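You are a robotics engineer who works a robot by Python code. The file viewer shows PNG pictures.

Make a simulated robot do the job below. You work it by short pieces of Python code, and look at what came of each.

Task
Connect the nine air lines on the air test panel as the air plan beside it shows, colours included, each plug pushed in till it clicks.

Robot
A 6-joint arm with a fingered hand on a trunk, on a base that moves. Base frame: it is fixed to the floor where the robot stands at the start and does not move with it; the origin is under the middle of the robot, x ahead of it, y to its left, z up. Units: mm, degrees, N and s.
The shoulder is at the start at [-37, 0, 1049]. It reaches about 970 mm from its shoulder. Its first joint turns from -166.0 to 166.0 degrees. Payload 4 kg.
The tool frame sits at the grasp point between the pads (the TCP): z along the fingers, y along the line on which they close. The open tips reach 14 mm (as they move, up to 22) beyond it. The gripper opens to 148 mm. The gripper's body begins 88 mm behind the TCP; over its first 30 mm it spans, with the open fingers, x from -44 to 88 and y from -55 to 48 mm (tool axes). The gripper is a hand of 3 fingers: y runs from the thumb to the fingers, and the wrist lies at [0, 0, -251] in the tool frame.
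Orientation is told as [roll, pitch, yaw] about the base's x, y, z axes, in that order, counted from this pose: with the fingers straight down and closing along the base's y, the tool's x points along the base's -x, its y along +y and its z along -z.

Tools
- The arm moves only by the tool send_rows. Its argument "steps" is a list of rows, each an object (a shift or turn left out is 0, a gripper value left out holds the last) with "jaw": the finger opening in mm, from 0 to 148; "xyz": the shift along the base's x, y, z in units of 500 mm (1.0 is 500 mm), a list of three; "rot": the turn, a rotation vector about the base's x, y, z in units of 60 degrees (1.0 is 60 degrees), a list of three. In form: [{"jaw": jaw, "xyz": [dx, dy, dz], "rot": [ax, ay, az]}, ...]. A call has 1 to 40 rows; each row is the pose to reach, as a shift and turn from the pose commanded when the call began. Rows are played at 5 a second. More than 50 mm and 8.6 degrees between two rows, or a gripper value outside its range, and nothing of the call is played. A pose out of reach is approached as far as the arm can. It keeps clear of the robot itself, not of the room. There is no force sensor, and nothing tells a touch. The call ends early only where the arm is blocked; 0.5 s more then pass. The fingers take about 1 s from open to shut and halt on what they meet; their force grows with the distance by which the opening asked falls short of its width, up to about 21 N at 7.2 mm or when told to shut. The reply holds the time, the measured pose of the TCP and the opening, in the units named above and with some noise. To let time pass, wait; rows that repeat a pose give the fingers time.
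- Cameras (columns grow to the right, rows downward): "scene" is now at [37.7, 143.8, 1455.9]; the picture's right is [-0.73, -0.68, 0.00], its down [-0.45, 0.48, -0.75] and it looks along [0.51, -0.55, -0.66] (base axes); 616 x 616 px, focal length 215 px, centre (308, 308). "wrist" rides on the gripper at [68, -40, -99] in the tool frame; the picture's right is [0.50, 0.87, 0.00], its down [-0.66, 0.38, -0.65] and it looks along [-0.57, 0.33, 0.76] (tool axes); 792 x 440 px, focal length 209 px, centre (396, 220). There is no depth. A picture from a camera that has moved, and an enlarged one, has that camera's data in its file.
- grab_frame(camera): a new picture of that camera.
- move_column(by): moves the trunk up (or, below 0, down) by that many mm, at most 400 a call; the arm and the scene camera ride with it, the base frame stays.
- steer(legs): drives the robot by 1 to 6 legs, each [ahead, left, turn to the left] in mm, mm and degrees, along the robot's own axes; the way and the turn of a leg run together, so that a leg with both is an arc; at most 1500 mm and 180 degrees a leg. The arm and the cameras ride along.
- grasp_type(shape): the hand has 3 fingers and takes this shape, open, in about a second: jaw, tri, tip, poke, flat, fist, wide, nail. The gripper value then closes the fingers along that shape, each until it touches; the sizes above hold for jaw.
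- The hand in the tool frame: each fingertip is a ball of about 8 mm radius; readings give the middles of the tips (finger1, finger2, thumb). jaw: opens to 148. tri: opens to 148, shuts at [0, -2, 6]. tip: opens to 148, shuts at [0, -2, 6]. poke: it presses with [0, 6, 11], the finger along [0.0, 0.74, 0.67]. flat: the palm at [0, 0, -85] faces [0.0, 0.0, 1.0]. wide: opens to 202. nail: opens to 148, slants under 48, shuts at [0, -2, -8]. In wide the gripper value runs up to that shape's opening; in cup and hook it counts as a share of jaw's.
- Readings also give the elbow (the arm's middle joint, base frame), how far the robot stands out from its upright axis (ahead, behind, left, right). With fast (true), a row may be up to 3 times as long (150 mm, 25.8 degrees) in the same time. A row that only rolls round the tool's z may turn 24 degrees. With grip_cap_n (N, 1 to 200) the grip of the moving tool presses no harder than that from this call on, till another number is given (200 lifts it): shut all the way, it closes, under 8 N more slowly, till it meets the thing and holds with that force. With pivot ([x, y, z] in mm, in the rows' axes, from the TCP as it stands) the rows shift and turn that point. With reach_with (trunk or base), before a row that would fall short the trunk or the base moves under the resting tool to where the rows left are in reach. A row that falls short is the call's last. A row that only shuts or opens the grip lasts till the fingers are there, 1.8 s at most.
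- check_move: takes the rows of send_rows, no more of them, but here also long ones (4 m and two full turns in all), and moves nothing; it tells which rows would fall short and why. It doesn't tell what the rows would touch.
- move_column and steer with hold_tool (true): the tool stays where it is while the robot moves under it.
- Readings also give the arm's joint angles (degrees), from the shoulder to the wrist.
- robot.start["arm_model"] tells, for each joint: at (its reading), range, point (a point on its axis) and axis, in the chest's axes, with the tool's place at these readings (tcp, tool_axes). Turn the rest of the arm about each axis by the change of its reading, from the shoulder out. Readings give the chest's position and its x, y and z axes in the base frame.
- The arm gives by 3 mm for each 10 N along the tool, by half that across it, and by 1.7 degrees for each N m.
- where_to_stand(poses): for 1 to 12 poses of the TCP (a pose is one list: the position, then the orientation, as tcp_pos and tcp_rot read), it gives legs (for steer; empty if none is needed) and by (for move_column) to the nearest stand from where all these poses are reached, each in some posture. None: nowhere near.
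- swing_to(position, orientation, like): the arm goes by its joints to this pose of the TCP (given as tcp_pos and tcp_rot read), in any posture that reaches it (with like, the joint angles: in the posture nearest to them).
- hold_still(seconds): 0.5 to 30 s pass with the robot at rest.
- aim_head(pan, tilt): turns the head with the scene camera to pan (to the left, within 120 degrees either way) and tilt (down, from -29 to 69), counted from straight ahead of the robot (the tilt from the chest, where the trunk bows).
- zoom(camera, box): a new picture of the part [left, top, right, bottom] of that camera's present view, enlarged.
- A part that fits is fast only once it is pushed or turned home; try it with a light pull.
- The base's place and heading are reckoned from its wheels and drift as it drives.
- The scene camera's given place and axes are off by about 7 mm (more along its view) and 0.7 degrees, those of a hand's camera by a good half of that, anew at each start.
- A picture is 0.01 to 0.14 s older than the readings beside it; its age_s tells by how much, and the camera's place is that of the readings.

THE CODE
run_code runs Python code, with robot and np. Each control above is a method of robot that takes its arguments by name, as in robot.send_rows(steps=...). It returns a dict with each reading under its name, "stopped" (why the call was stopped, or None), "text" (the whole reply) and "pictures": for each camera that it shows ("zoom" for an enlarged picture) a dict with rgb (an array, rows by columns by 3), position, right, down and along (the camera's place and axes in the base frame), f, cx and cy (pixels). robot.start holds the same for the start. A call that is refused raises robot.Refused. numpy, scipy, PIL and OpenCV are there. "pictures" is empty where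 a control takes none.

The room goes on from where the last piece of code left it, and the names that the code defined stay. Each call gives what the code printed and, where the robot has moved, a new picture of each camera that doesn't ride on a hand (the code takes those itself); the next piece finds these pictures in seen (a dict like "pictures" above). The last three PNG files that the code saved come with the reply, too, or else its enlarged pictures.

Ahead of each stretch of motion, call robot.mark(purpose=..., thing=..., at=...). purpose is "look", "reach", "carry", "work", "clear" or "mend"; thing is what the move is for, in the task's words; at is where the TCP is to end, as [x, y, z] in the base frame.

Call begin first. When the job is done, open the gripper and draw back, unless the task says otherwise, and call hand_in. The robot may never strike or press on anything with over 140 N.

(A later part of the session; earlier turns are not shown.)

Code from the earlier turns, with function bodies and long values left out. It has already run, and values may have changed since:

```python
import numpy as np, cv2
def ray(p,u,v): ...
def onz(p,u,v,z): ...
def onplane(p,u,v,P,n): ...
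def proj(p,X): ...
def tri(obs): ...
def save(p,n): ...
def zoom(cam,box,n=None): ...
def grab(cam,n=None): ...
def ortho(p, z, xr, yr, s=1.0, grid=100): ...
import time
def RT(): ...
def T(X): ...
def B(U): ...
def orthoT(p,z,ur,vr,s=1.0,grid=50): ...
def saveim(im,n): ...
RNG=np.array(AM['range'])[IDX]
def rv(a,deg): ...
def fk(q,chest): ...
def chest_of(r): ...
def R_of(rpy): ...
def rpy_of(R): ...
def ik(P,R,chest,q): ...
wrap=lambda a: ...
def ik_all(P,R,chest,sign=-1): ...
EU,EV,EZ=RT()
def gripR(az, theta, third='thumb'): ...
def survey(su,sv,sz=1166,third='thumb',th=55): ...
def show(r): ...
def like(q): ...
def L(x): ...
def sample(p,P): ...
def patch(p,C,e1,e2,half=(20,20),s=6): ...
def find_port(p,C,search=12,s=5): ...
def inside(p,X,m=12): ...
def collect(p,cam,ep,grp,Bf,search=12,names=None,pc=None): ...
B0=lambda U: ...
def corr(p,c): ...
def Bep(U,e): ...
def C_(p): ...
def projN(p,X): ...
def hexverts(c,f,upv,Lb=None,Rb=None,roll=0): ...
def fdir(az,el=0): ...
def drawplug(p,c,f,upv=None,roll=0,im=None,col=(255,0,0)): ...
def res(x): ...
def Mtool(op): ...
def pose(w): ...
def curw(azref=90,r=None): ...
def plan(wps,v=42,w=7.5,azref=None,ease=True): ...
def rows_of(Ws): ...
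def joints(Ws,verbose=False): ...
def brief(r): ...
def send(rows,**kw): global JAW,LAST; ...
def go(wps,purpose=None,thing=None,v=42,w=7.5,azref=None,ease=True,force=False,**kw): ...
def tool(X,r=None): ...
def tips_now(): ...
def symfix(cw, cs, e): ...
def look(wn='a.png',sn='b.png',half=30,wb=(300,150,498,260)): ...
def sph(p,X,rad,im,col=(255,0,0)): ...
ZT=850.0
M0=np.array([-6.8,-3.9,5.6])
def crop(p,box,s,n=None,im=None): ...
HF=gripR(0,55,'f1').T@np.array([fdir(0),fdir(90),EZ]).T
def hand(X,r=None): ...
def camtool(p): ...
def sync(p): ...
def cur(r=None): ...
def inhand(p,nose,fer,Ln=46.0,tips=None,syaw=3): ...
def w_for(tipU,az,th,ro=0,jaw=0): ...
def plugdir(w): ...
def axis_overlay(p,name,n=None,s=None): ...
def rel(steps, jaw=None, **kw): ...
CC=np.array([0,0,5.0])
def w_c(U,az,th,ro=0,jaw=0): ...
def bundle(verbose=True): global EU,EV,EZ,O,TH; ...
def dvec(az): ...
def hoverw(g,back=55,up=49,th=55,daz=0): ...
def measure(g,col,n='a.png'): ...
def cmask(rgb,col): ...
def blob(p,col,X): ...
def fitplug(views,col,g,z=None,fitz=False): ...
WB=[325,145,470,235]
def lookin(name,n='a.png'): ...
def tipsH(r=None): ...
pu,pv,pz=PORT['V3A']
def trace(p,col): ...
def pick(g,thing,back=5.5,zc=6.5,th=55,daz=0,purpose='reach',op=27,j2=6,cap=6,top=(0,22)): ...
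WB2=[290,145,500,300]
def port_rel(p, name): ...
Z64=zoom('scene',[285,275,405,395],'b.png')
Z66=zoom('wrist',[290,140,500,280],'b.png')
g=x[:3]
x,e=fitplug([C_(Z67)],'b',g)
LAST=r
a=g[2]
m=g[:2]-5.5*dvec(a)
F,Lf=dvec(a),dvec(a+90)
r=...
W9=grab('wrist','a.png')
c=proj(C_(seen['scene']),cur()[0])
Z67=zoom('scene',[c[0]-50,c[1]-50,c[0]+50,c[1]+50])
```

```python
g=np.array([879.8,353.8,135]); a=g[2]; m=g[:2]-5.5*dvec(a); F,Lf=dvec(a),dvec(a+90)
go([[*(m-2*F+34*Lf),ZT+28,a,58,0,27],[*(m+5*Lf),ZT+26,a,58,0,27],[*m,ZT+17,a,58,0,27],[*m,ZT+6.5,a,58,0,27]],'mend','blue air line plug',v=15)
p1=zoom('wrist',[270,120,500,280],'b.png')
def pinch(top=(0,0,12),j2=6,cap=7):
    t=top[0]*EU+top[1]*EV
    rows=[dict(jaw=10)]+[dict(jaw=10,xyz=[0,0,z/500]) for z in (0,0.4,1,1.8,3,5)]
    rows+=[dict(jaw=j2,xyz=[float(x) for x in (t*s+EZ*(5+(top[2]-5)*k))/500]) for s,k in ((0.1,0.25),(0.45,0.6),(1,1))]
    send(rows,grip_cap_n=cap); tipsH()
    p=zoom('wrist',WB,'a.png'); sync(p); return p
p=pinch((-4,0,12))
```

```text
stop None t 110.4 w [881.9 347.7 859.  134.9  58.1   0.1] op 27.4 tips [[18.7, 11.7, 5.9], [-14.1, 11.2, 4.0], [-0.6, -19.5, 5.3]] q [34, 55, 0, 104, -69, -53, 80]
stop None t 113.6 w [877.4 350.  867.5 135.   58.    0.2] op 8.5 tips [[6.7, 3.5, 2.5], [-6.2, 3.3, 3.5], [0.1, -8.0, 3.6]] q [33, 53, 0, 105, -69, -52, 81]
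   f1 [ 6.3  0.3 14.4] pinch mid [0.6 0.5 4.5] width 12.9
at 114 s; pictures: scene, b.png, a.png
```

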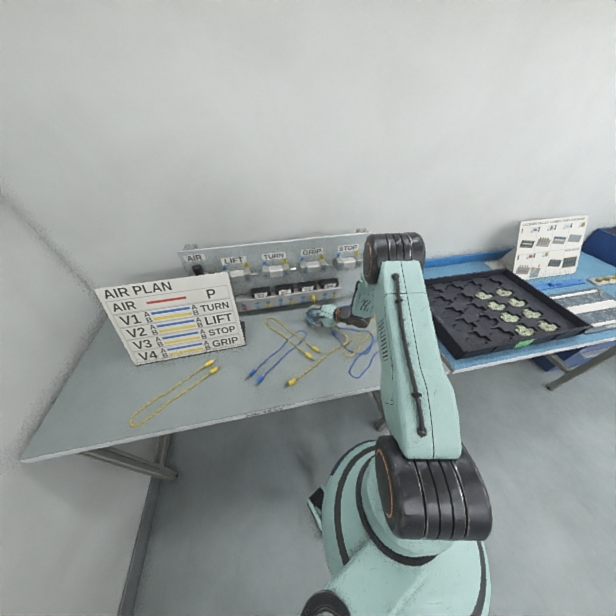

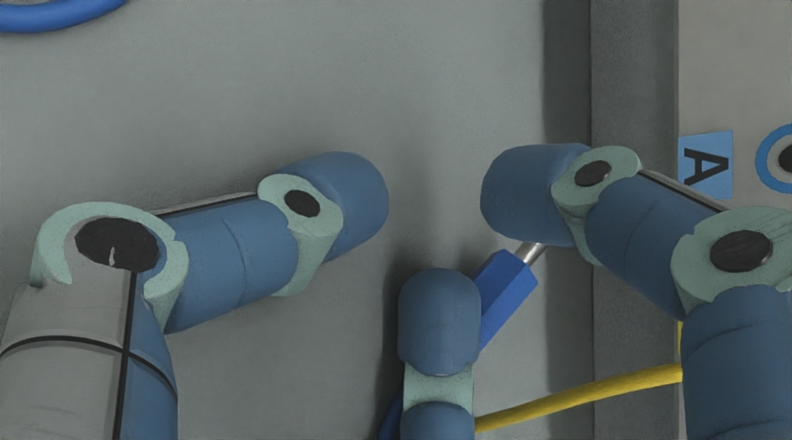

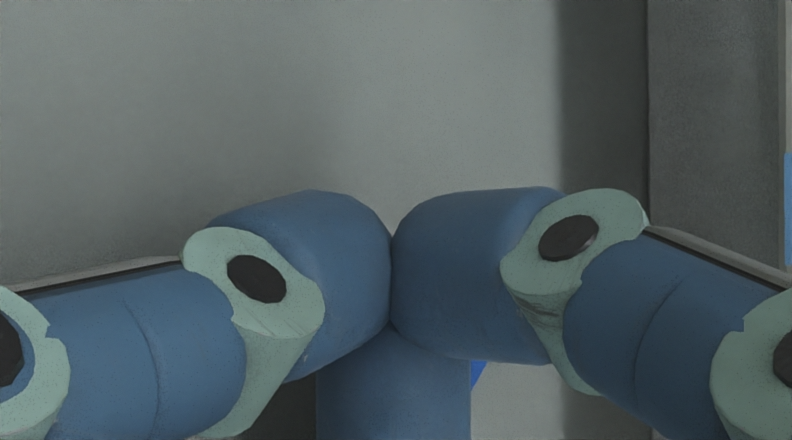

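```python
r=go([[868,338,880,133,57,0,15],[880,305,915,125,55,0,27]],'mend','blue air line plug',v=25)
W9=grab('wrist','a.png'); sync(W9)
Z64=zoom('scene',[285,275,405,395],'b.png')
```

```text
stop None t 114.9 w [880.8 304.7 914.9 125.   55.3  -0.1] op 27.2 tips [[19.4, 10.3, 6.0], [-18.3, 10.0, 6.3], [-0.1, -22.0, 5.3]] q [31, 41, 0, 122, -55, -49, 75]
at 115 s; pictures: scene, a.png, b.png
```

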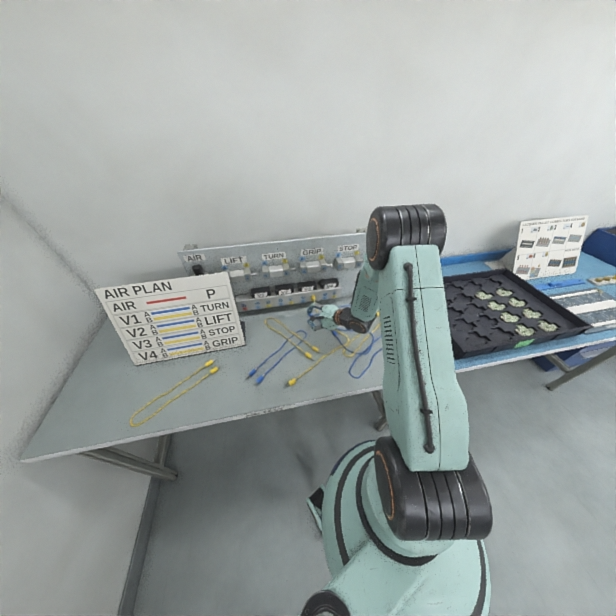

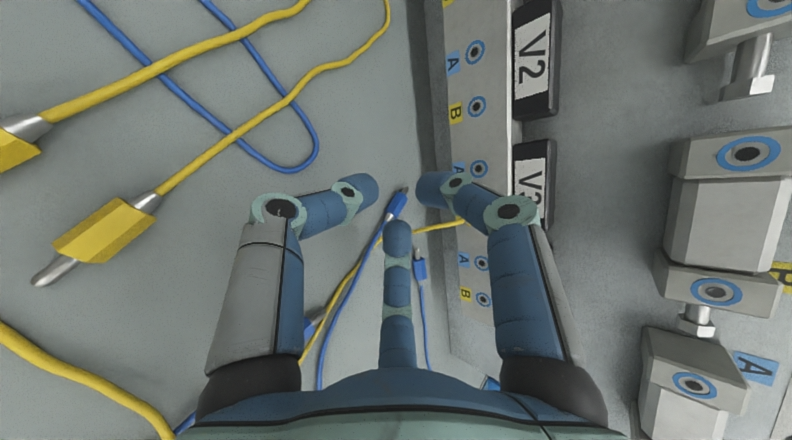

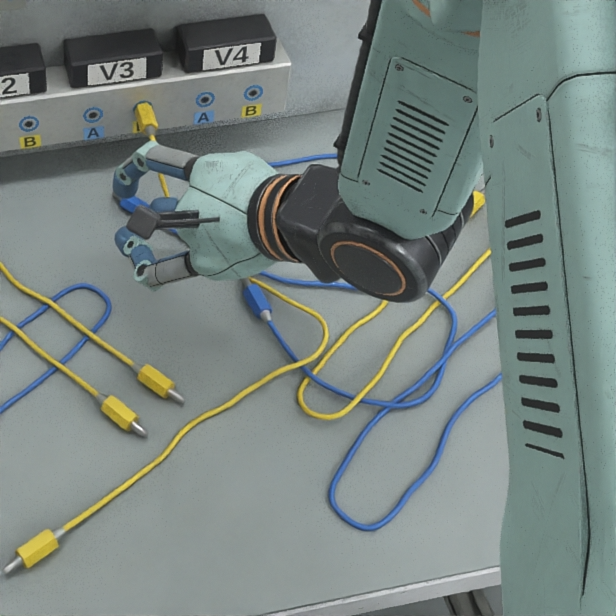

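```python
g,p=measure((888,372,128),'b')
Z65=zoom('wrist',[290,170,490,400],'b.png')
```

```text
plug [891.1 372.8 129.3 857.5] 0.11
at 115 s; pictures: a.png, b.png
```

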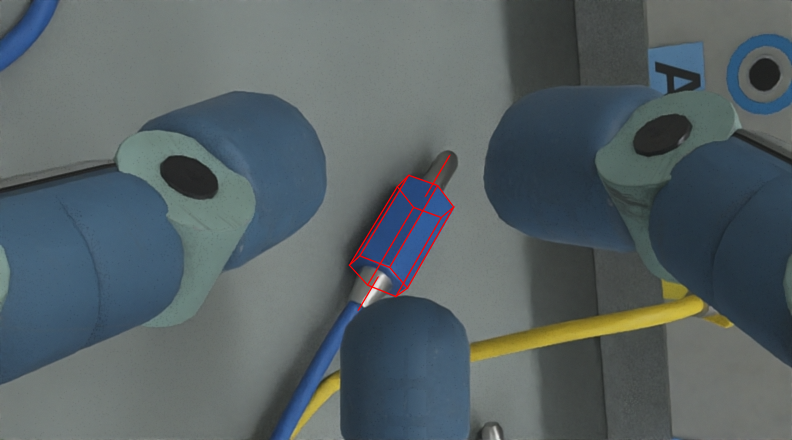

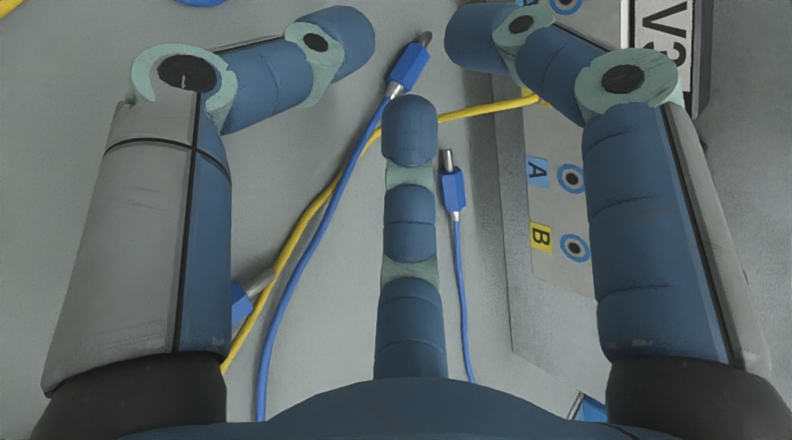

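```python
go([[892,345,945,106,55,0,45],[894,370,925,100,55,0,50],[893,373,882,100,55,0,50],[884,372,871,100,55,0,50],[876,372,868,100,55,0,50],[856,369,868,100,55,0,50]],'mend','blue air line plug',v=16,w=6)
go([[862,366,874,102,55,0,42]],v=12)
g,p=measure((868,372,112),'b')
W9=grab('wrist','b.png')
```

```text
stop None t 117.9 w [856.5 370.4 867.  100.   55.1   0. ] op 48.5 tips [[28.2, 15.9, 5.8], [-28.5, 16.6, 5.6], [0.1, -32.0, 6.0]] q [17, 49, 0, 114, -9, -43, 64]
stop None t 118.7 w [861.  363.9 875.4 101.8  54.6   0.1] op 45.0 tips [[23.0, 13.5, 3.5], [-23.4, 14.4, 4.3], [-0.2, -29.0, 5.4]] q [18, 47, 0, 115, -13, -42, 66]
plug [872.  354.7 127.2 857.5] 0.14
at 119 s; pictures: scene, a.png, b.png
```

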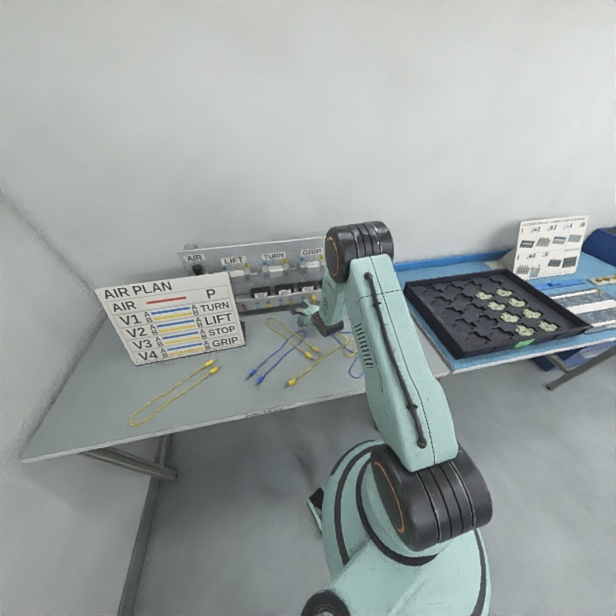

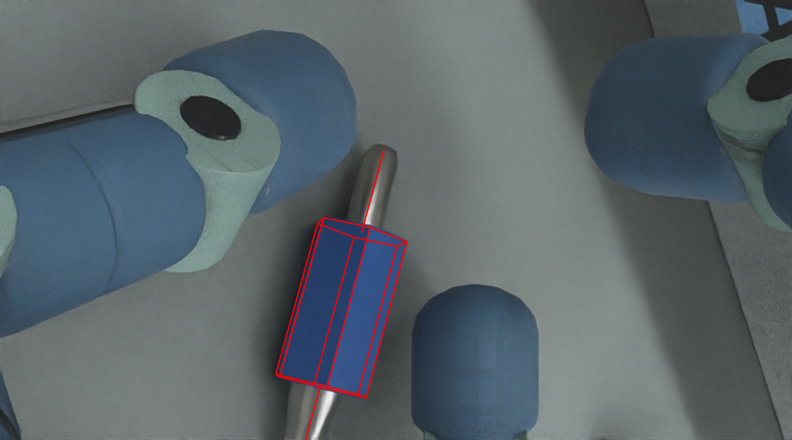

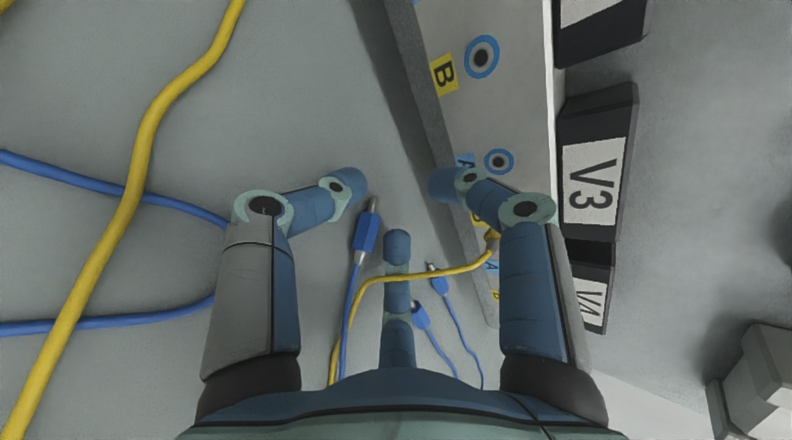

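```python
a=g[2]-2; m=g[:2]-5.5*dvec(g[2])
go([[*(m+[-4,4]),ZT+22,a-8,56,0,33],[*m,ZT+18,a,57,0,27],[*m,ZT+14,a,57,0,27],[*m,ZT+6.5,a,57,0,27]],'mend','blue air line plug',v=9,w=5)
p1=zoom('wrist',[290,140,500,300],'b.png'); sync(p1)
print(fitplug([C_(p1)],'b',g),curw())
```

```text
stop None t 121.5 w [874.6 348.7 859.4 125.3  57.3  -0.3] op 27.1 tips [[17.1, 11.1, 6.3], [-17.3, 11.6, 6.3], [0.3, -19.0, 5.5]] q [30, 52, 0, 110, -53, -50, 74]
(array([873.4, 351.7, 132.2, 857.5]), 0.21) [874.5 348.5 858.8 125.4  57.3  -0.2]
at 121 s; pictures: scene, b.png
```

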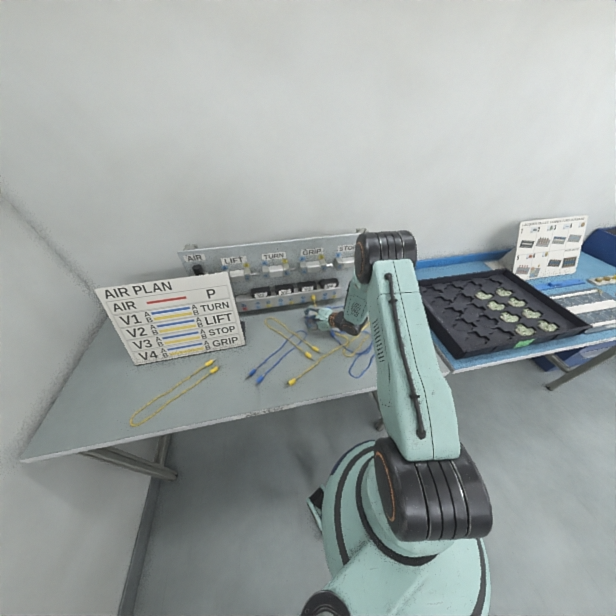

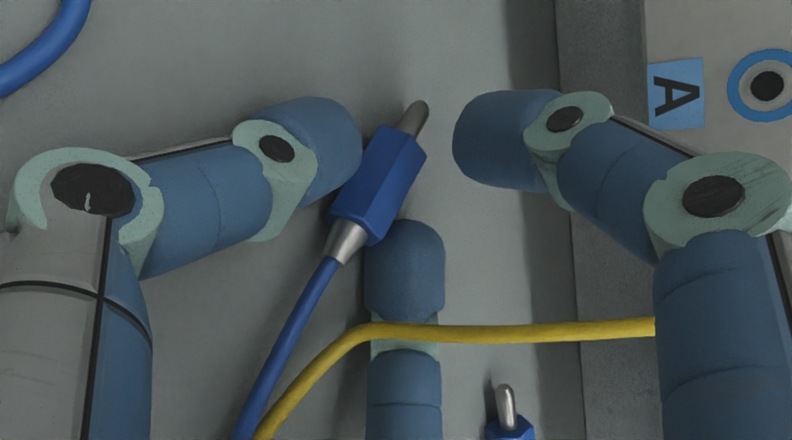

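```python
p=pinch((-6,0,12))
```

```text
stop None t 123.9 w [870.7 349.3 868.6 125.3  57.1  -0.4] op 15.1 tips [[9.5, 6.2, 4.4], [-13.1, 8.4, 5.7], [-0.2, -14.9, 6.4]] q [29, 51, 0, 111, -52, -50, 74]
   f1 [10.  -0.6 16.4] pinch mid [ 0.6 -0.5  0.1] width 26.6
at 124 s; pictures: scene, a.png
```

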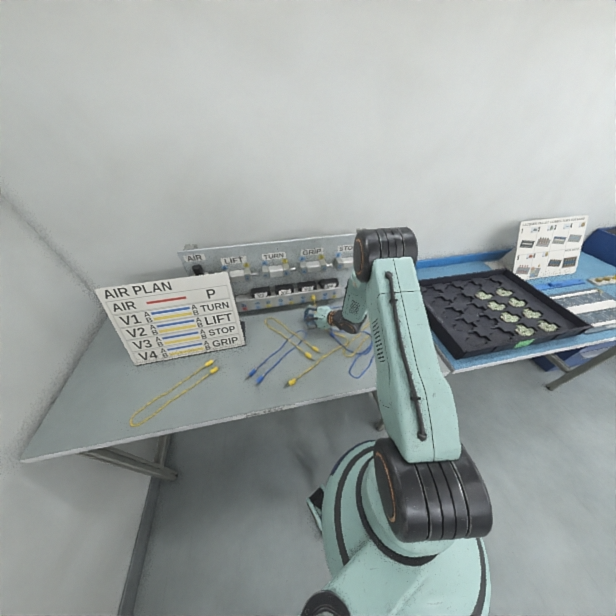

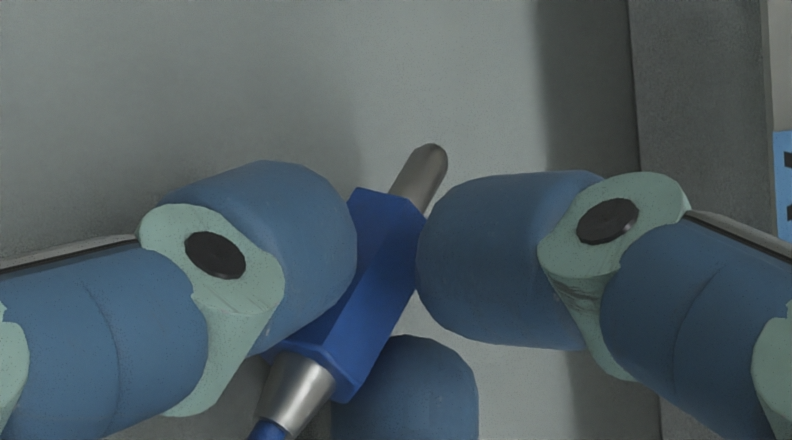

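```python
r=go([[848,368,872,116,56,0,6],[832,382,878,100,55,0,6]],'carry','blue air line plug',v=12,w=4); tipsH()
p1=zoom('wrist',WB2,'b.png'); sync(p1)
if r['opening']>9:
    r=go([[842,374,905,92,53,0,6],[pu,pv-46,pz,88,52,0,6]],'carry','blue air line plug',v=12,w=4); tipsH()
    p,X=lookin('V3A')
```

```text
stop None t 126.0 w [830.8 381.8 877.8  99.9  55.2   0.1] op 9.5 tips [[9.1, 5.9, 4.8], [-8.5, 5.7, 5.2], [-0.4, -10.8, 5.4]] q [14, 48, 0, 112, -5, -40, 63]
   f1 [10.1 -0.5 15.8] pinch mid [1.3 0.  2.4] width 18.4
stop None t 128.0 w [863.3 374.4 925.2  88.1  51.9   0.3] op 7.1 tips [[9.7, 4.9, 6.0], [-9.0, 5.0, 6.3], [-0.4, -10.8, 5.4]] q [12, 40, 0, 114, 13, -31, 56]
   f1 [11.   0.6 15.1] pinch mid [1.5 0.2 1.8] width 18.0
w [862.6 375.2 925.5  88.2  51.8   0.2] port off [-1.5 -0.   0.3]
at 128 s; pictures: scene, b.png, a.png
```

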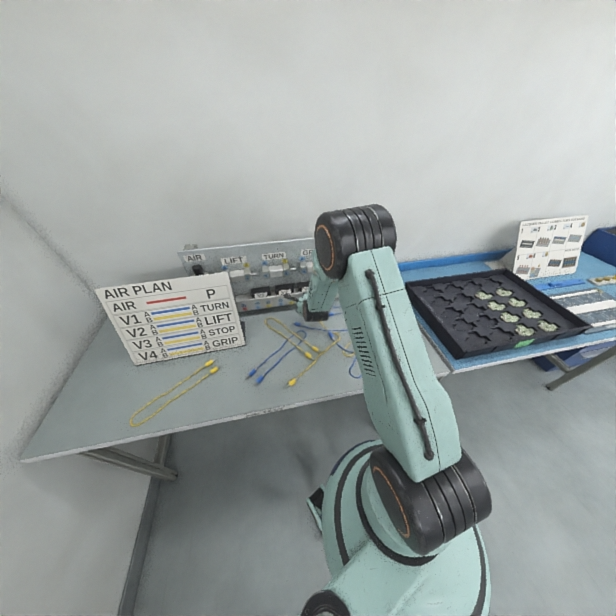

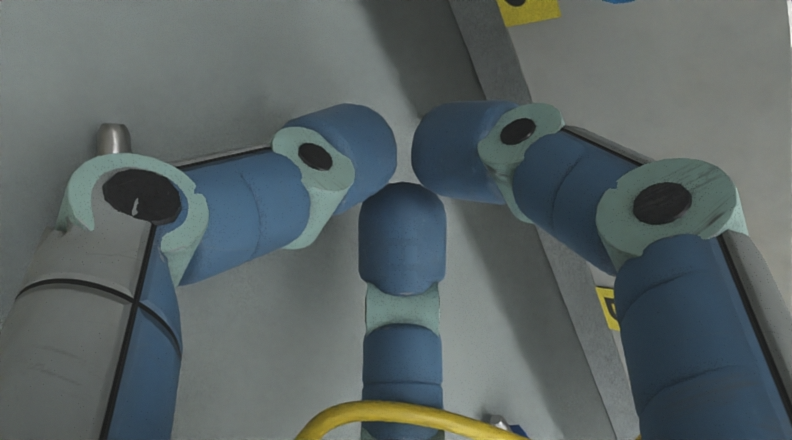

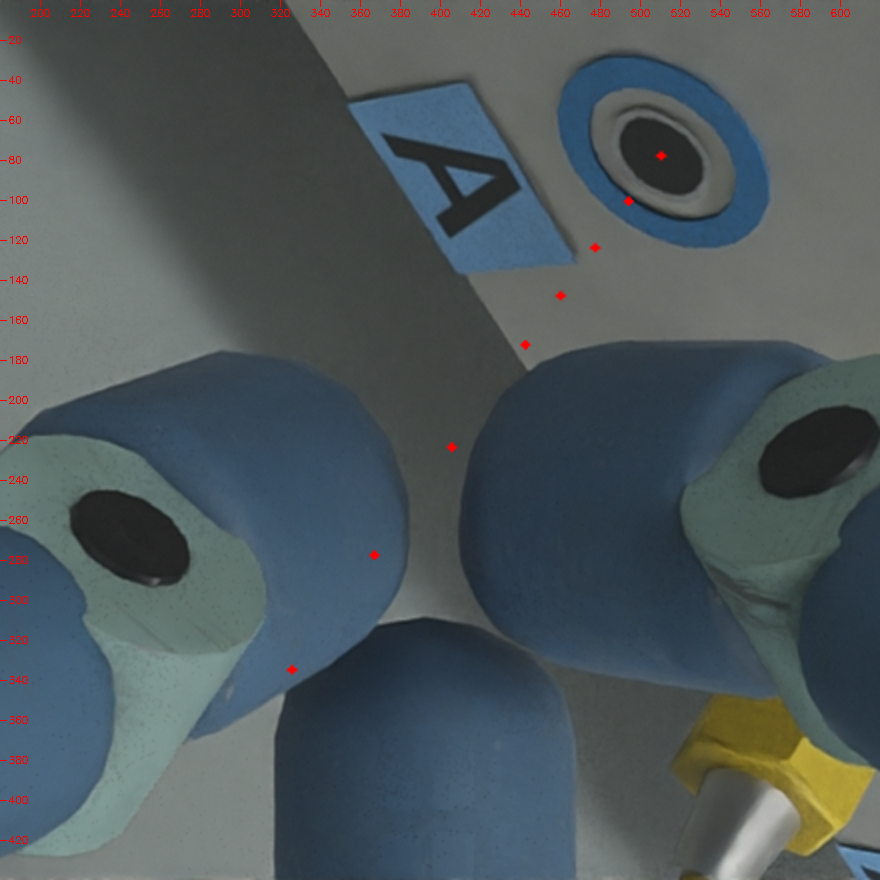

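```python
W9=grab('wrist','a.png')
Z64=zoom('scene',[270,275,390,395],'b.png')
src='''
import numpy as np
from scipy.spatial.transform import Rotation as Rot
RS=9.0; HR=7.8; AP=HR*0.8660; HL=12.5
def closest_hex(p):
    # p (...,3) in plug frame; closest point on the prism (points outside)
    y,z=p[...,1],p[...,2]; ang=np.arctan2(z,y); k=np.floor(ang/(np.pi/3)); a=(k+0.5)*np.pi/3
    n=y*np.cos(a)+z*np.sin(a); t=-y*np.sin(a)+z*np.cos(a)
    ins=n<AP; n2=np.where(ins,n,AP); t2=np.where(ins,t,np.clip(t,-HR/2,HR/2))
    return np.stack([np.clip(p[...,0],-HL,HL),n2*np.cos(a)-t2*np.sin(a),n2*np.sin(a)+t2*np.cos(a)],-1)
def handR(skew,th):
    s=np.radians(skew); t=np.radians(th); f=np.stack([np.cos(s),np.sin(s),0*s],-1); e=np.array([0,0,1.])
    z=f*np.sin(t)[:,None]-e*np.cos(t)[:,None]; up=f*np.cos(t)[:,None]+e*np.sin(t)[:,None]; lf=np.cross(e,f)
    rad=np.stack([up,-0.5*up+0.866*lf,-0.5*up-0.866*lf],1)   # f1, thumb(left), f2(right)
    return z,rad
def sim(skew,th,x0,y0,rt,mu,load,n1=1500,n2=1200,n3=1500,r0=26.,pre=2.0,fmax=12.):
    N=len(skew); z,rad=handR(skew,th); Z=np.repeat(z[:,None],3,1); lat=np.cross(Z,rad)
    Cm=np.array([[0.5,0.18],[0.18,0.13]]); K=np.linalg.inv(Cm); kl=2.0
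    # hand centre: the two low balls rest on the table at ball radius 18.5
    c=np.stack([x0,y0,0*x0],-1)-0.5*18.5*(rad[:,1]+rad[:,2]); c[:,2]=RS-18.5*rad[:,1,2]-pre
    P=np.tile([0,0,AP],(N,1)).astype(float); R=np.tile(np.eye(3),(N,1,1))
    q=c[:,None]+r0*rad; q[...,2]=np.maximum(q[...,2],RS)
    a=np.radians(np.arange(6)*60); V=np.array([[sx,HR*np.cos(b),HR*np.sin(b)] for sx in (-HL,HL) for b in a]+[[26,0,0],[-22,0,0]]); VR=np.r_[np.zeros(12),3.2,3.]
    fs=np.zeros((N,3,3,3)); ft=np.zeros((N,14,3)); fq=np.zeros((N,3,3)); kc=20.; out={}; fail=np.full(N,fmax)
    dP=np.zeros((N,3)); dW=np.zeros((N,3)); dq=np.zeros((N,3,3))
    def fr(f,n,d,fn,m,k):
        f=f-k*d; f=f-n*(f*n).sum(-1,keepdims=True); nf=np.linalg.norm(f,axis=-1,keepdims=True)+1e-9
        return f*np.minimum(1,m*fn[...,None]/nf)
    for it in range(n1+n2+n3):
        s=min(1,it/(0.9*n1)); r=r0+(rt-r0)*s; lift=np.clip((it-n1)/(0.8*n2),0,1)*22
        cur=np.clip(18.5-r,0,None)*0.3
        Tq=c[:,None]+r[:,None,None]*rad-cur[:,None,None]*Z+np.array([0,0,lift])
        e=Tq-q; er=(e*rad).sum(-1); ez=(e*Z).sum(-1); el=(e*lat).sum(-1)
        Fq=(K[0,0]*er+K[0,1]*ez)[...,None]*rad+(K[1,0]*er+K[1,1]*ez)[...,None]*Z+kl*el[...,None]*lat
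        F=np.tile([0,0,-0.15],(N,1)); M=np.zeros((N,3))
        ql=np.einsum('nji,nkj->nki',R,q-P[:,None]); fns=[]
        for j in range(3):
            if j==0: cp=closest_hex(ql); rr=0
            elif j==1: cp=np.stack([np.clip(ql[...,0],-21,-13),0*er,0*er],-1); rr=3.5
            else: cp=np.stack([np.clip(ql[...,0],13,25.5),0*er,0*er],-1); rr=3.2
            d=ql-cp; dn=np.linalg.norm(d,axis=-1)+1e-9; nl=d/dn[...,None]; fn=kc*np.clip(RS+rr-dn,0,None)
            n=np.einsum('nij,nkj->nki',R,nl); arm=np.einsum('nij,nkj->nki',R,cp+rr*nl)
            rel=dq-dP[:,None]-np.cross(dW[:,None],arm)
            fs[:,:,j]=fr(fs[:,:,j],n,rel,fn,mu[:,None,None],kc*0.7)
            f=fn[...,None]*n+fs[:,:,j]; Fq+=f; F-=f.sum(1); M-=np.cross(arm,f).sum(1); fns.append(fn)
        e3=np.array([0,0,1.])
        fn=kc*np.clip(RS-q[...,2],0,None); fq=fr(fq,e3,dq,fn,mu[:,None,None],kc*0.7); Fq+=fq+fn[...,None]*e3
        arm=np.einsum('nij,kj->nki',R,V); fn=6*np.clip(VR-arm[...,2]-P[:,None,2],0,None)
        ft=fr(ft,e3,dP[:,None]+np.cross(dW[:,None],arm),fn,0.6,4); f=ft+fn[...,None]*e3; F+=f.sum(1); M+=np.cross(arm,f).sum(1)
        if it==n1+n2-1: out.update(P=P-[0,0,lift],R=R.copy(),q=q-[0,0,lift],fn=np.stack(fns,-1),c=c,rad=rad,z=z); P1=P.copy(); R1=R.copy()
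        if it>=n1+n2:
            L=fmax*(it-n1-n2)/n3; f=L*load[:,:3]; F+=f; M+=np.cross(R[:,:,0]*load[:,3:4],f)
            bad=(np.linalg.norm(P-P1,axis=1)>5)|((R[:,:,0]*R1[:,:,0]).sum(1)<np.cos(np.radians(15)))
            fail=np.where(bad&(fail==fmax),L,fail)
        dP=np.clip(F/90,-.2,.2); dW=np.clip(M/14000,-.01,.01); dq=np.clip(Fq/70,-.2,.2)
        P=P+dP; q=q+dq; R=Rot.from_rotvec(dW).as_matrix()@R
    out['fail']=fail; return out
'''
open('/tmp/gs.py','w').write(src); exec(src,GS:={})
def runsim(cases,mu=0.65,**kw):
    loads=np.array([[0,0,-1,-28],[0,1,0,-28],[0,-1,0,-28],[-1,0,0,28],[0,0,1,-28]],float)
    C=np.repeat(np.array(cases,float),len(loads),0); Ld=np.tile(loads,(len(cases),1))
    o=GS['sim'](C[:,0],C[:,1],C[:,2],C[:,3],C[:,4],np.full(len(C),mu),Ld,**kw); res=[]
    for i,cs in enumerate(cases):
        j=i*len(loads); f=o['R'][j][:,0]; held=o['fn'][j].sum()>1
        ang=np.degrees(np.arccos(f@o['z'][j])); qx=(o['q'][j]-o['P'][j])@o['R'][j]
        res.append(dict(case=cs,held=held,yaw=np.degrees(np.arctan2(f[1],f[0])),pitch=np.degrees(np.arcsin(f[2])),ang=ang,fn=o['fn'][j].sum(1),q=qx,fail=o['fail'][j:j+len(loads)]))
    return res
def pr(res):
    for x in res:
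        print(x['case'],'lost' if not x['held'] else 'yaw %.0f pitch %.0f off-axis %.0f N %s x %s cap %s'%(x['yaw'],x['pitch'],x['ang'],x['fn'].round(0),x['q'][:,0].round(0),x['fail'].round(1)))
t0=time.time()
pr(runsim([(0,55,-5.5,0,13),(0,55,-5.5,0,11),(0,55,-5.5,0,8),(0,55,-5.5,0,4),(30,0,-14,0,10),(40,5,-14,0,10),(40,20,-14,0,10),(30,20,-14,0,10),(30,30,-12,0,10)])); print(time.time()-t0)
```

```text
(0, 55, -5.5, 0, 13) yaw 0 pitch -38 off-axis 3 N [0. 9. 9.] x [-8. -6. -6.] cap [1.9 4.8 4.8 1.7 2.1]
(0, 55, -5.5, 0, 11) yaw -0 pitch -39 off-axis 4 N [ 0. 12. 12.] x [-9. -6. -6.] cap [1.9 4.5 4.5 1.7 2.1]
(0, 55, -5.5, 0, 8) yaw 0 pitch -35 off-axis 0 N [ 2. 16. 16.] x [-8. -6. -6.] cap [2.  7.6 7.6 2.4 3.6]
(0, 55, -5.5, 0, 4) yaw -0 pitch -12 off-axis 23 N [ 8. 21. 21.] x [-2. -5. -5.] cap [2.  5.7 5.7 4.  2.6]
(30, 0, -14, 0, 10) yaw -7 pitch -3 off-axis 87 N [11. 11. 19.] x [  4. -20.  -4.] cap [ 4.1 10.6  8.4 12.   4.4]
(40, 5, -14, 0, 10) yaw 4 pitch -4 off-axis 82 N [10. 11. 19.] x [  3. -20.  -4.] cap [ 3.9 10.6  7.9 12.   4.7]
(40, 20, -14, 0, 10) yaw 11 pitch -11 off-axis 61 N [ 5. 11. 12.] x [ -2. -20.  -7.] cap [ 3.4 10.4  6.5  4.9  4.3]
(30, 20, -14, 0, 10) yaw 1 pitch -11 off-axis 61 N [ 5. 11. 12.] x [ -2. -20.  -7.] cap [ 3.4 10.5  6.   5.8  4.3]
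(30, 30, -12, 0, 10) yaw -0 pitch -36 off-axis 31 N [ 1. 12. 11.] x [-10. -19.  -7.] cap [ 2.7 11.5  6.2 12.  12. ]
14.664327383041382
at 128 s; pictures: a.png, b.png
```

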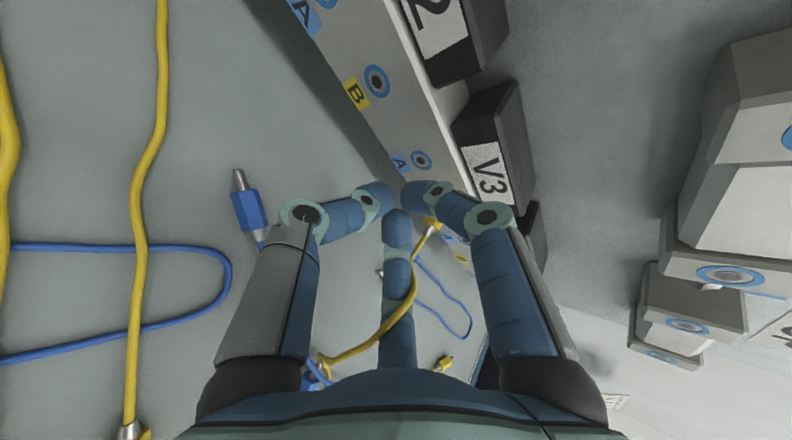

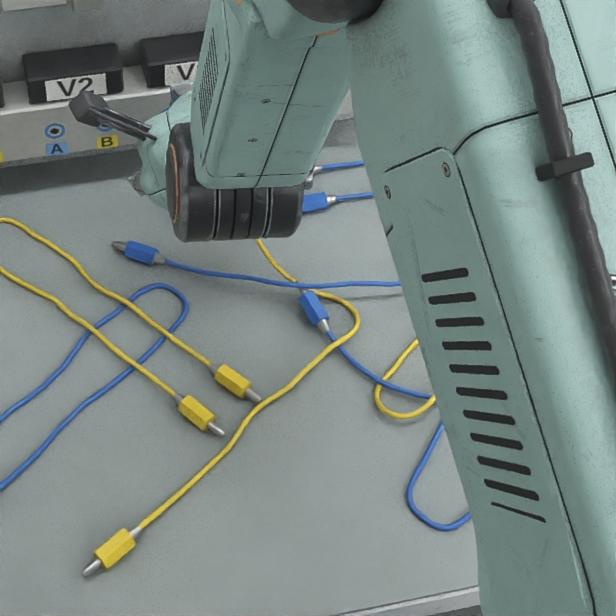

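```python
src2=src.replace("F=np.tile([0,0,-0.15],(N,1)); M=np.zeros((N,3))","F=np.tile([0,0,-0.25],(N,1)); M=np.cross(R[:,:,0]*(-15),[0,0,-0.25])+15*np.cross(R[:,:,0],[1.,0,0])")
open('/tmp/gs.py','w').write(src2); exec(src2,GS)
t0=time.time()
print('calib'); pr(runsim([(0,55,-5.5,0,13),(0,55,-5.5,0,10),(0,55,-5.5,0,6),(0,55,-5.5,0,2)],mu=0.5))
cases=[(sk,th,x0,0,8) for sk in (25,35) for th in (0,10,17,24) for x0 in (-8,-12,-15)]
pr(runsim(cases,mu=0.5)); print(time.time()-t0)
```

```text
calib
(0, 55, -5.5, 0, 13) yaw 0 pitch -11 off-axis 24 N [0. 9. 9.] x [ 2. -5. -5.] cap [1.5 4.  4.  3.6 2. ]
(0, 55, -5.5, 0, 10) yaw 0 pitch -12 off-axis 23 N [ 0. 14. 14.] x [-1. -5. -5.] cap [1.5 4.  4.  3.5 2. ]
(0, 55, -5.5, 0, 6) yaw -0 pitch -14 off-axis 21 N [ 6. 19. 19.] x [-3. -5. -5.] cap [1.5 6.1 6.1 3.6 2.5]
(0, 55, -5.5, 0, 2) lost
(25, 0, -8, 0, 8) yaw 3 pitch 37 off-axis 127 N [14.  7. 17.] x [19.  4.  6.] cap [12.   3.3  5.3  8.1  3.5]
(25, 0, -12, 0, 8) yaw 0 pitch 40 off-axis 130 N [15.  5. 17.] x [18.  4.  6.] cap [12.   2.9  4.4 12.   3.1]
(25, 0, -15, 0, 8) yaw -10 pitch -9 off-axis 81 N [12. 13. 22.] x [ -0. -20.  -5.] cap [3.  9.9 7.3 8.2 5.4]
(25, 10, -8, 0, 8) lost
(25, 10, -12, 0, 8) yaw -4 pitch -29 off-axis 52 N [ 5. 14. 17.] x [ -4. -18.  -7.] cap [2.4 7.1 4.3 7.3 8.1]
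(25, 10, -15, 0, 8) lost
(25, 17, -8, 0, 8) lost
(25, 17, -12, 0, 8) yaw -8 pitch -26 off-axis 50 N [ 5. 13. 16.] x [ -6. -19.  -7.] cap [ 2.5 12.   4.5  3.   3.5]
(25, 17, -15, 0, 8) lost
(25, 24, -8, 0, 8) lost
(25, 24, -12, 0, 8) yaw -5 pitch -22 off-axis 48 N [ 5. 13. 16.] x [ -6. -19.  -7.] cap [ 2.1 12.   4.2  2.9  3.1]
(25, 24, -15, 0, 8) lost
(35, 0, -8, 0, 8) yaw -4 pitch -35 off-axis 55 N [ 6. 14. 17.] x [ -4. -19.  -5.] cap [ 3.1 11.7  4.4 12.  12. ]
(35, 0, -12, 0, 8) yaw -1 pitch -8 off-axis 82 N [12. 14. 22.] x [  1. -20.  -3.] cap [ 3.  10.   6.9 11.4  4.8]
(35, 0, -15, 0, 8) yaw -2 pitch -8 off-axis 82 N [11. 13. 22.] x [ -1. -20.  -6.] cap [ 3.  10.7  6.9  9.6  5.3]
(35, 10, -8, 0, 8) yaw 4 pitch -30 off-axis 51 N [ 5. 15. 17.] x [ -4. -18.  -6.] cap [2.8 8.  4.3 9.9 8.6]
(35, 10, -12, 0, 8) yaw 5 pitch -20 off-axis 62 N [ 3.  7. 15.] x [ -5. -20.  -8.] cap [1.1 1.4 1.8 2.1 2.2]
(35, 10, -15, 0, 8) lost
(35, 17, -8, 0, 8) yaw 10 pitch -26 off-axis 48 N [ 4. 16. 16.] x [ -4. -17.  -6.] cap [2.8 4.1 4.4 2.5 2.8]
(35, 17, -12, 0, 8) yaw 5 pitch -17 off-axis 59 N [ 6. 15. 15.] x [ -4. -20.  -7.] cap [2.1 6.1 6.1 5.  4.8]
(35, 17, -15, 0, 8) lost
(35, 24, -8, 0, 8) yaw 17 pitch -29 off-axis 39 N [ 3. 16. 15.] x [ -6. -16.  -7.] cap [2.4 4.1 3.8 3.3 2.8]
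(35, 24, -12, 0, 8) yaw 9 pitch -9 off-axis 60 N [0. 8. 7.] x [ -6. -19. -10.] cap [1.3 1.3 1.9 3.1 4.3]
(35, 24, -15, 0, 8) lost
36.65592002868652
at 128 s; pictures: none, as the robot has not moved
```

```python
S=grab('scene','a.png'); W=grab('wrist','b.png')
print(curw(), HF, M0, CC)
```

```text
[862.6 375.2 925.5  88.2  51.8   0.2] [[ 0.5  0.5  0.7]
 [ 0.3 -0.9  0.4]
 [ 0.8  0.  -0.6]] [-6.8 -3.9  5.6] [0. 0. 5.]
at 128 s; pictures: a.png, b.png
```

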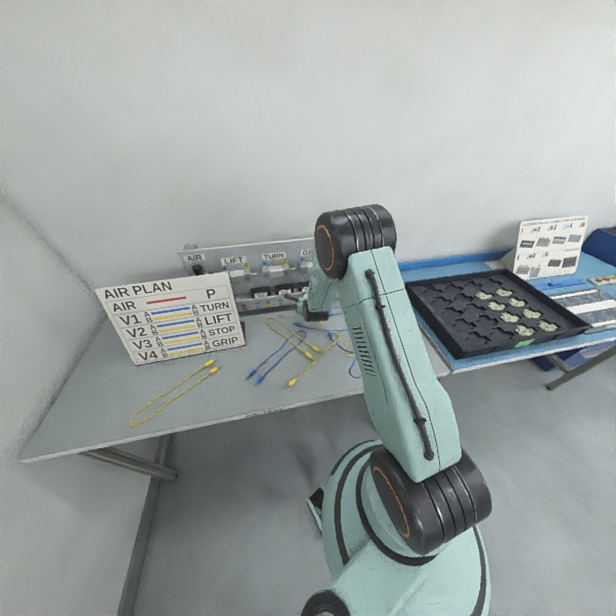

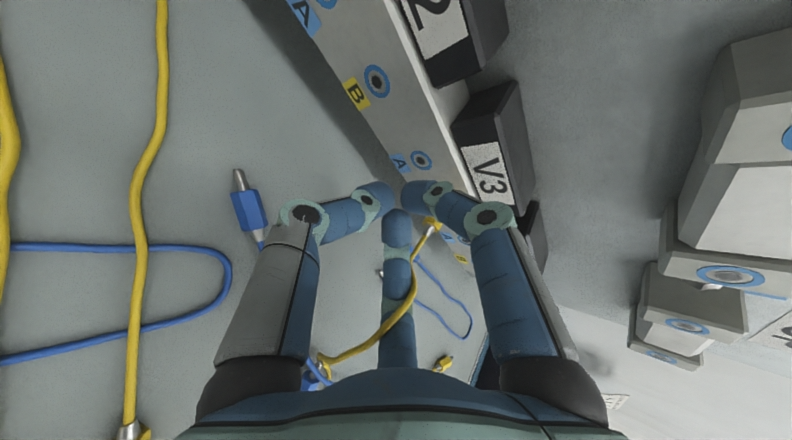

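```python
print(RNG, LAST['joint angles'], LAST['fingertips'], LAST.get('opening'))
print([k for k in LAST.keys()])
p=zoom('wrist',[270,170,540,400],'a.png')
p2=zoom('scene',[240,270,380,410],'b.png')
saveim(orthoT(C_(W),ZT+3,(650,1150),(50,430),1.8),'c.png')
```

```text
[[-164.  164.]
 [ -84.  118.]
 [   2.  147.]
 [-164.  164.]
 [-115.  115.]
 [-172.  172.]] [12.5, 39.5, 0.0, 114.5, 13.3, -30.9, 55.7] [[9.7, 4.9, 6.0], [-9.0, 5.0, 6.3], [-0.4, -10.8, 5.4]] 7.1
['stopped', 'text', 't', 'tcp_pos', 'tcp_rot', 'opening', 'shape', 'fingertips', 'joint angles', 'elbow', "joints allow a turn about the tool's z of", 'trunk travel left (down, up)', 'robot x, y, heading', 'stands out', 'chest position', 'chest axes', 'head pan, tilt', 'pictures', 'est']
at 128 s; pictures: a.png, b.png, c.png
```

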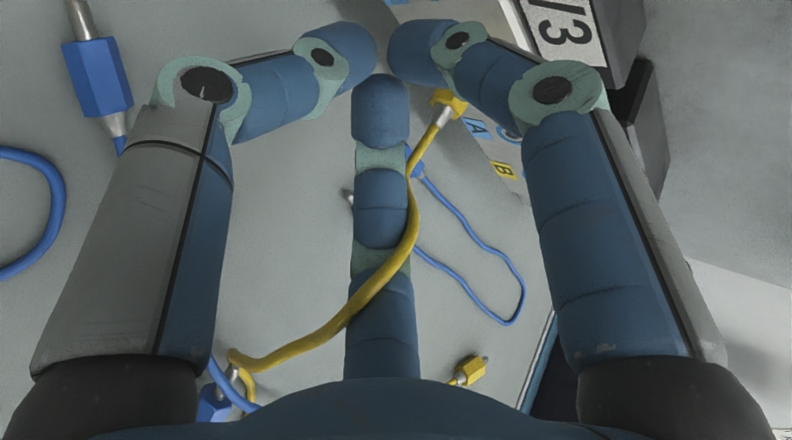

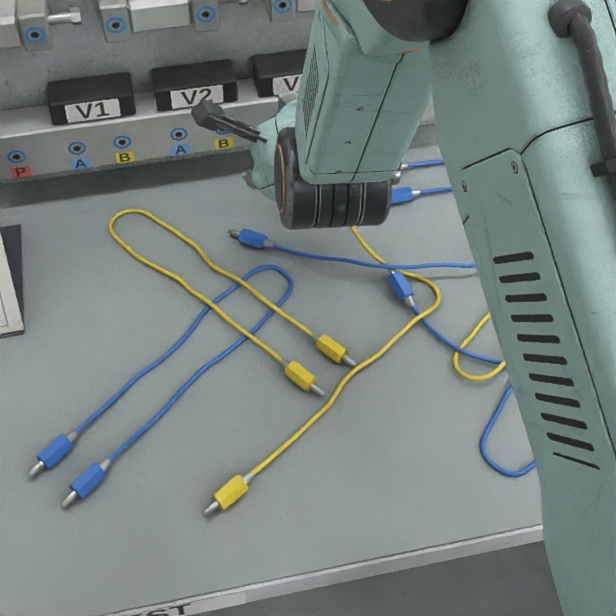

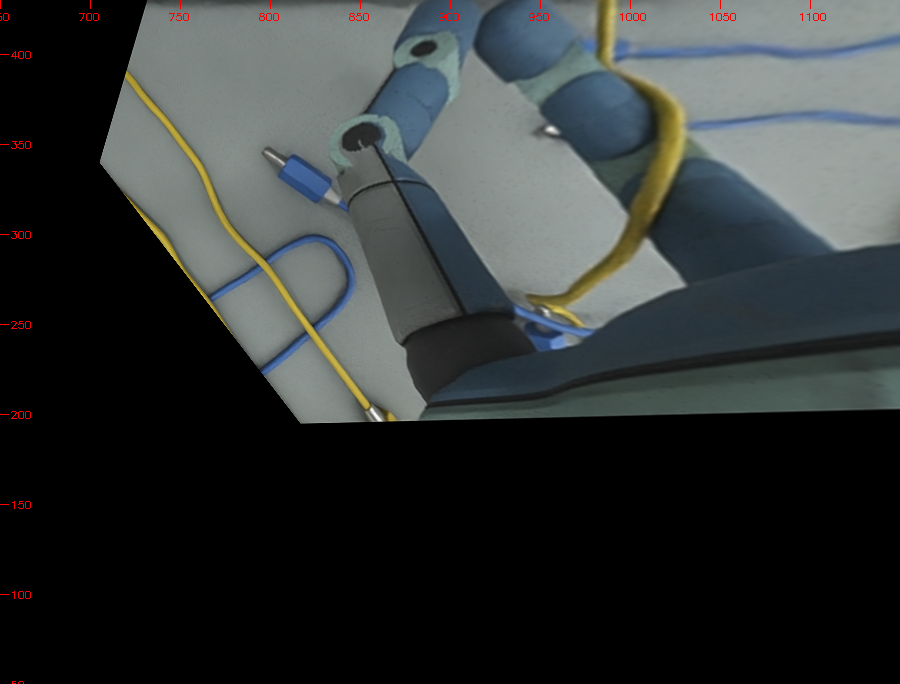

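```python
sync(grab('wrist'))
gB3a=[820,329,144]
hv=hoverw(gB3a,back=45,up=75)
wps=[[880,350,932,88,48,0,80],[882,335,975,92,48,0,80],[868,305,965,125,53,0,45],hv]
Ws=plan(wps); Q,bad=joints(Ws,True); print(bad)
```

```text
[866. 373. 926.  88.  51.   0.  20.] [ 13.  39. 115.  13. -30.  55.] True [ 860.  178. 1093.]
[871. 367. 926.  88.  50.   0.  46.] [ 13.  38. 115.  13. -28.  56.] True [ 865.  177. 1098.]
[877. 358. 929.  88.  48.   0.  72.] [ 14.  37. 117.  12. -27.  56.] True [ 871.  172. 1105.]
[881. 342. 956.  89.  48.   0.  80.] [ 15.  32. 120.   8. -25.  57.] True [ 879.  157. 1133.]
[881. 330. 975.  95.  48.   0.  79.] [ 18.  28. 123.  -6. -24.  65.] True [ 897.  145. 1151.]
[879. 321. 974. 102.  49.   0.  72.] [ 20.  28. 125. -22. -28.  73.] True [ 917.  137. 1147.]
[876. 315. 972. 109.  50.   0.  64.] [ 23.  29. 125. -34. -32.  78.] True [ 937.  133. 1141.]
[872. 310. 969. 115.  52.   0.  56.] [ 26.  30. 125. -46. -36.  81.] True [ 956.  133. 1135.]
[869. 306. 966. 122.  53.   0.  48.] [ 28.  32. 123. -56. -40.  83.] True [ 975.  138. 1128.]
[866. 303. 961. 129.  53.   0.  41.] [ 31.  34. 121. -66. -44.  85.] True [ 993.  147. 1119.]
[864. 301. 947. 136.  54.   0.  34.] [ 32.  37. 117. -74. -48.  86.] True [1010.  160. 1103.]
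[862. 300. 932. 142.  55.   0.  29.] [ 33.  41. 114. -80. -51.  86.] True [1022.  172. 1086.]
[861. 299. 925. 144.  55.   0.  27.] [ 34.  42. 112. -82. -52.  86.] True [1027.  179. 1078.]
False
at 128 s; pictures: none, as the robot has not moved
```

```python
r=go(wps[:2],'mend','yellow line at V3 B')
W=grab('wrist','a.png'); sync(W)
```

```text
stop None t 129.5 w [884.7 333.4 974.8  91.8  47.9  -0. ] op 80.2 tips [[40.6, 24.2, 5.6], [-41.4, 24.3, 5.9], [-0.7, -48.0, 5.9]] q [17, 28, 0, 122, 1, -23, 61]
at 130 s; pictures: scene, a.png
```

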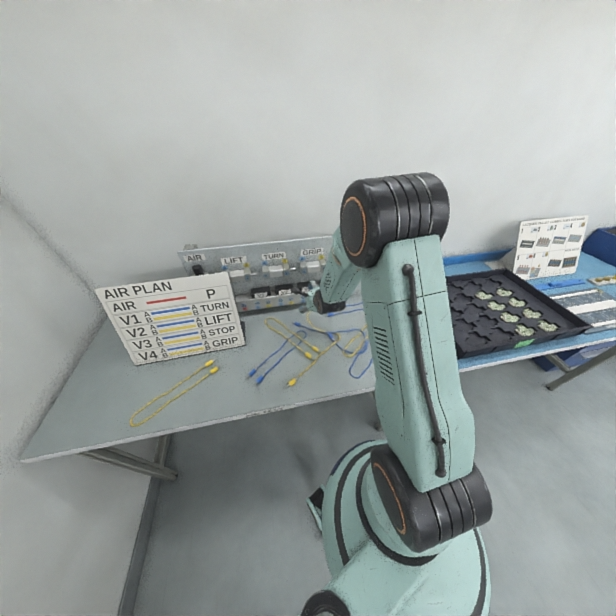

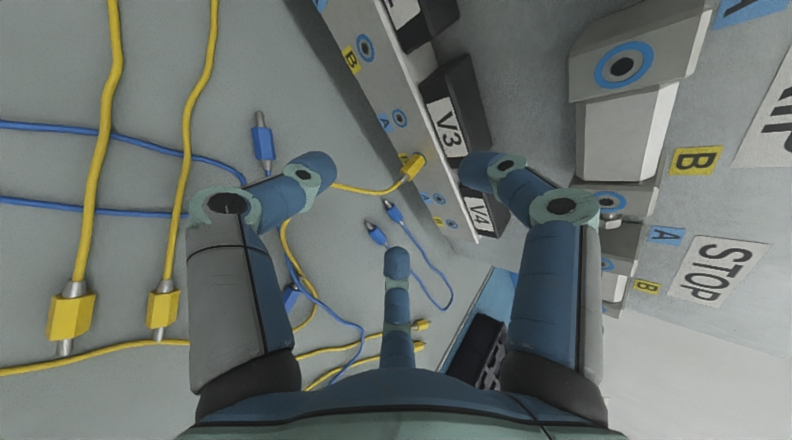

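```python
p=zoom('scene',[240,280,390,430]); save(p,'b.png')
saveim(orthoT(C_(p),ZT+3,(600,1200),(20,440),1.6),'a.png')
saveim(orthoT(C_(W),ZT+3,(600,1200),(20,440),1.6),'c.png')
```

```text
at 130 s; pictures: b.png, a.png, c.png
```

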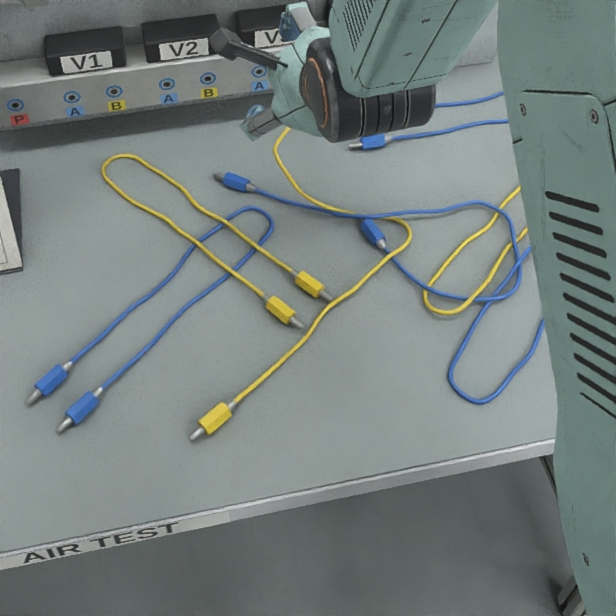

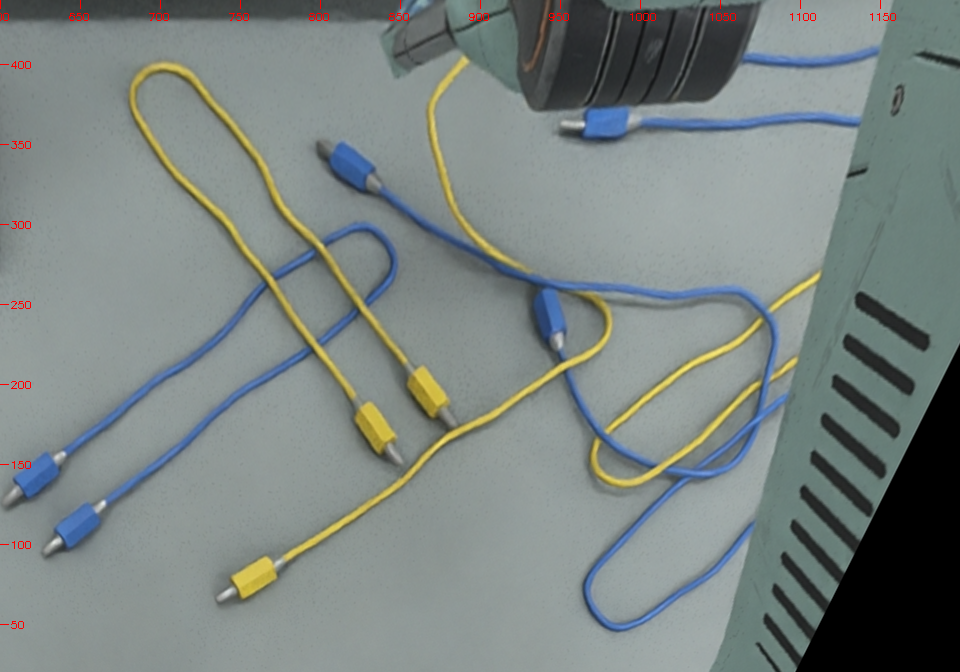

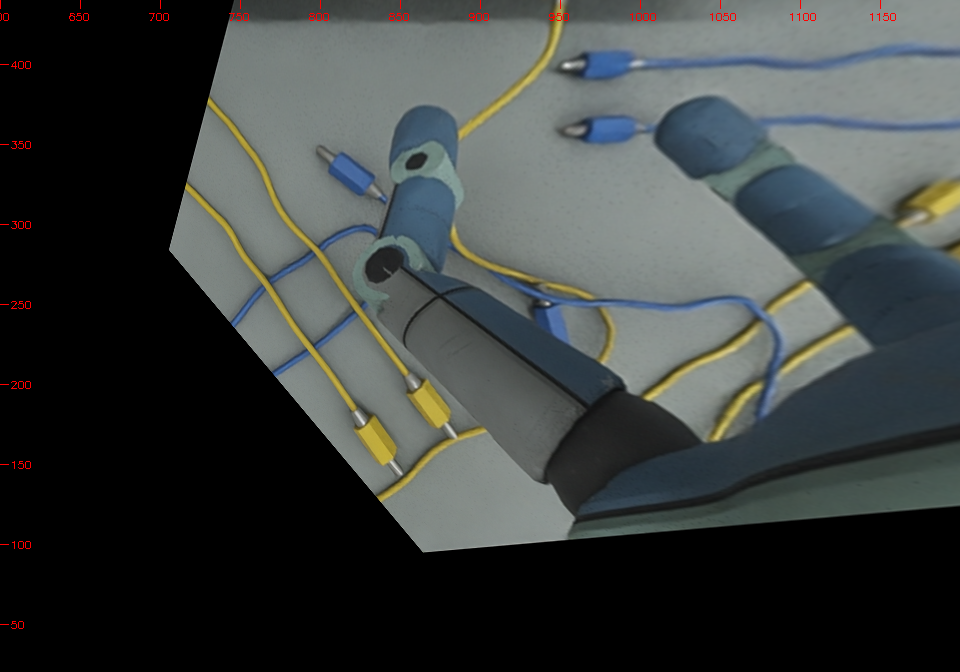

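```python
gB3a=[820,332,139]
hv=hoverw(gB3a,back=38,up=50,th=53)
r=go([[868,312,955,122,52,0,45],hv],'reach','blue plug for V3 A')
g,p=measure(gB3a,'b'); W=grab('wrist','b.png')
saveim(orthoT(C_(W),ZT+3,(680,920),(240,420),4,grid=20),'c.png')
```

```text
stop None t 131.7 w [851.1 303.8 900.2 139.   53.1  -0.2] op 29.8 tips [[17.7, 9.8, 5.7], [-18.9, 11.5, 6.1], [-0.7, -20.5, 5.1]] q [31, 44, 0, 114, -73, -48, 82]
plug [820.4 333.4 141.  857.5] 0.51
at 132 s; pictures: scene, a.png, b.png, c.png
```

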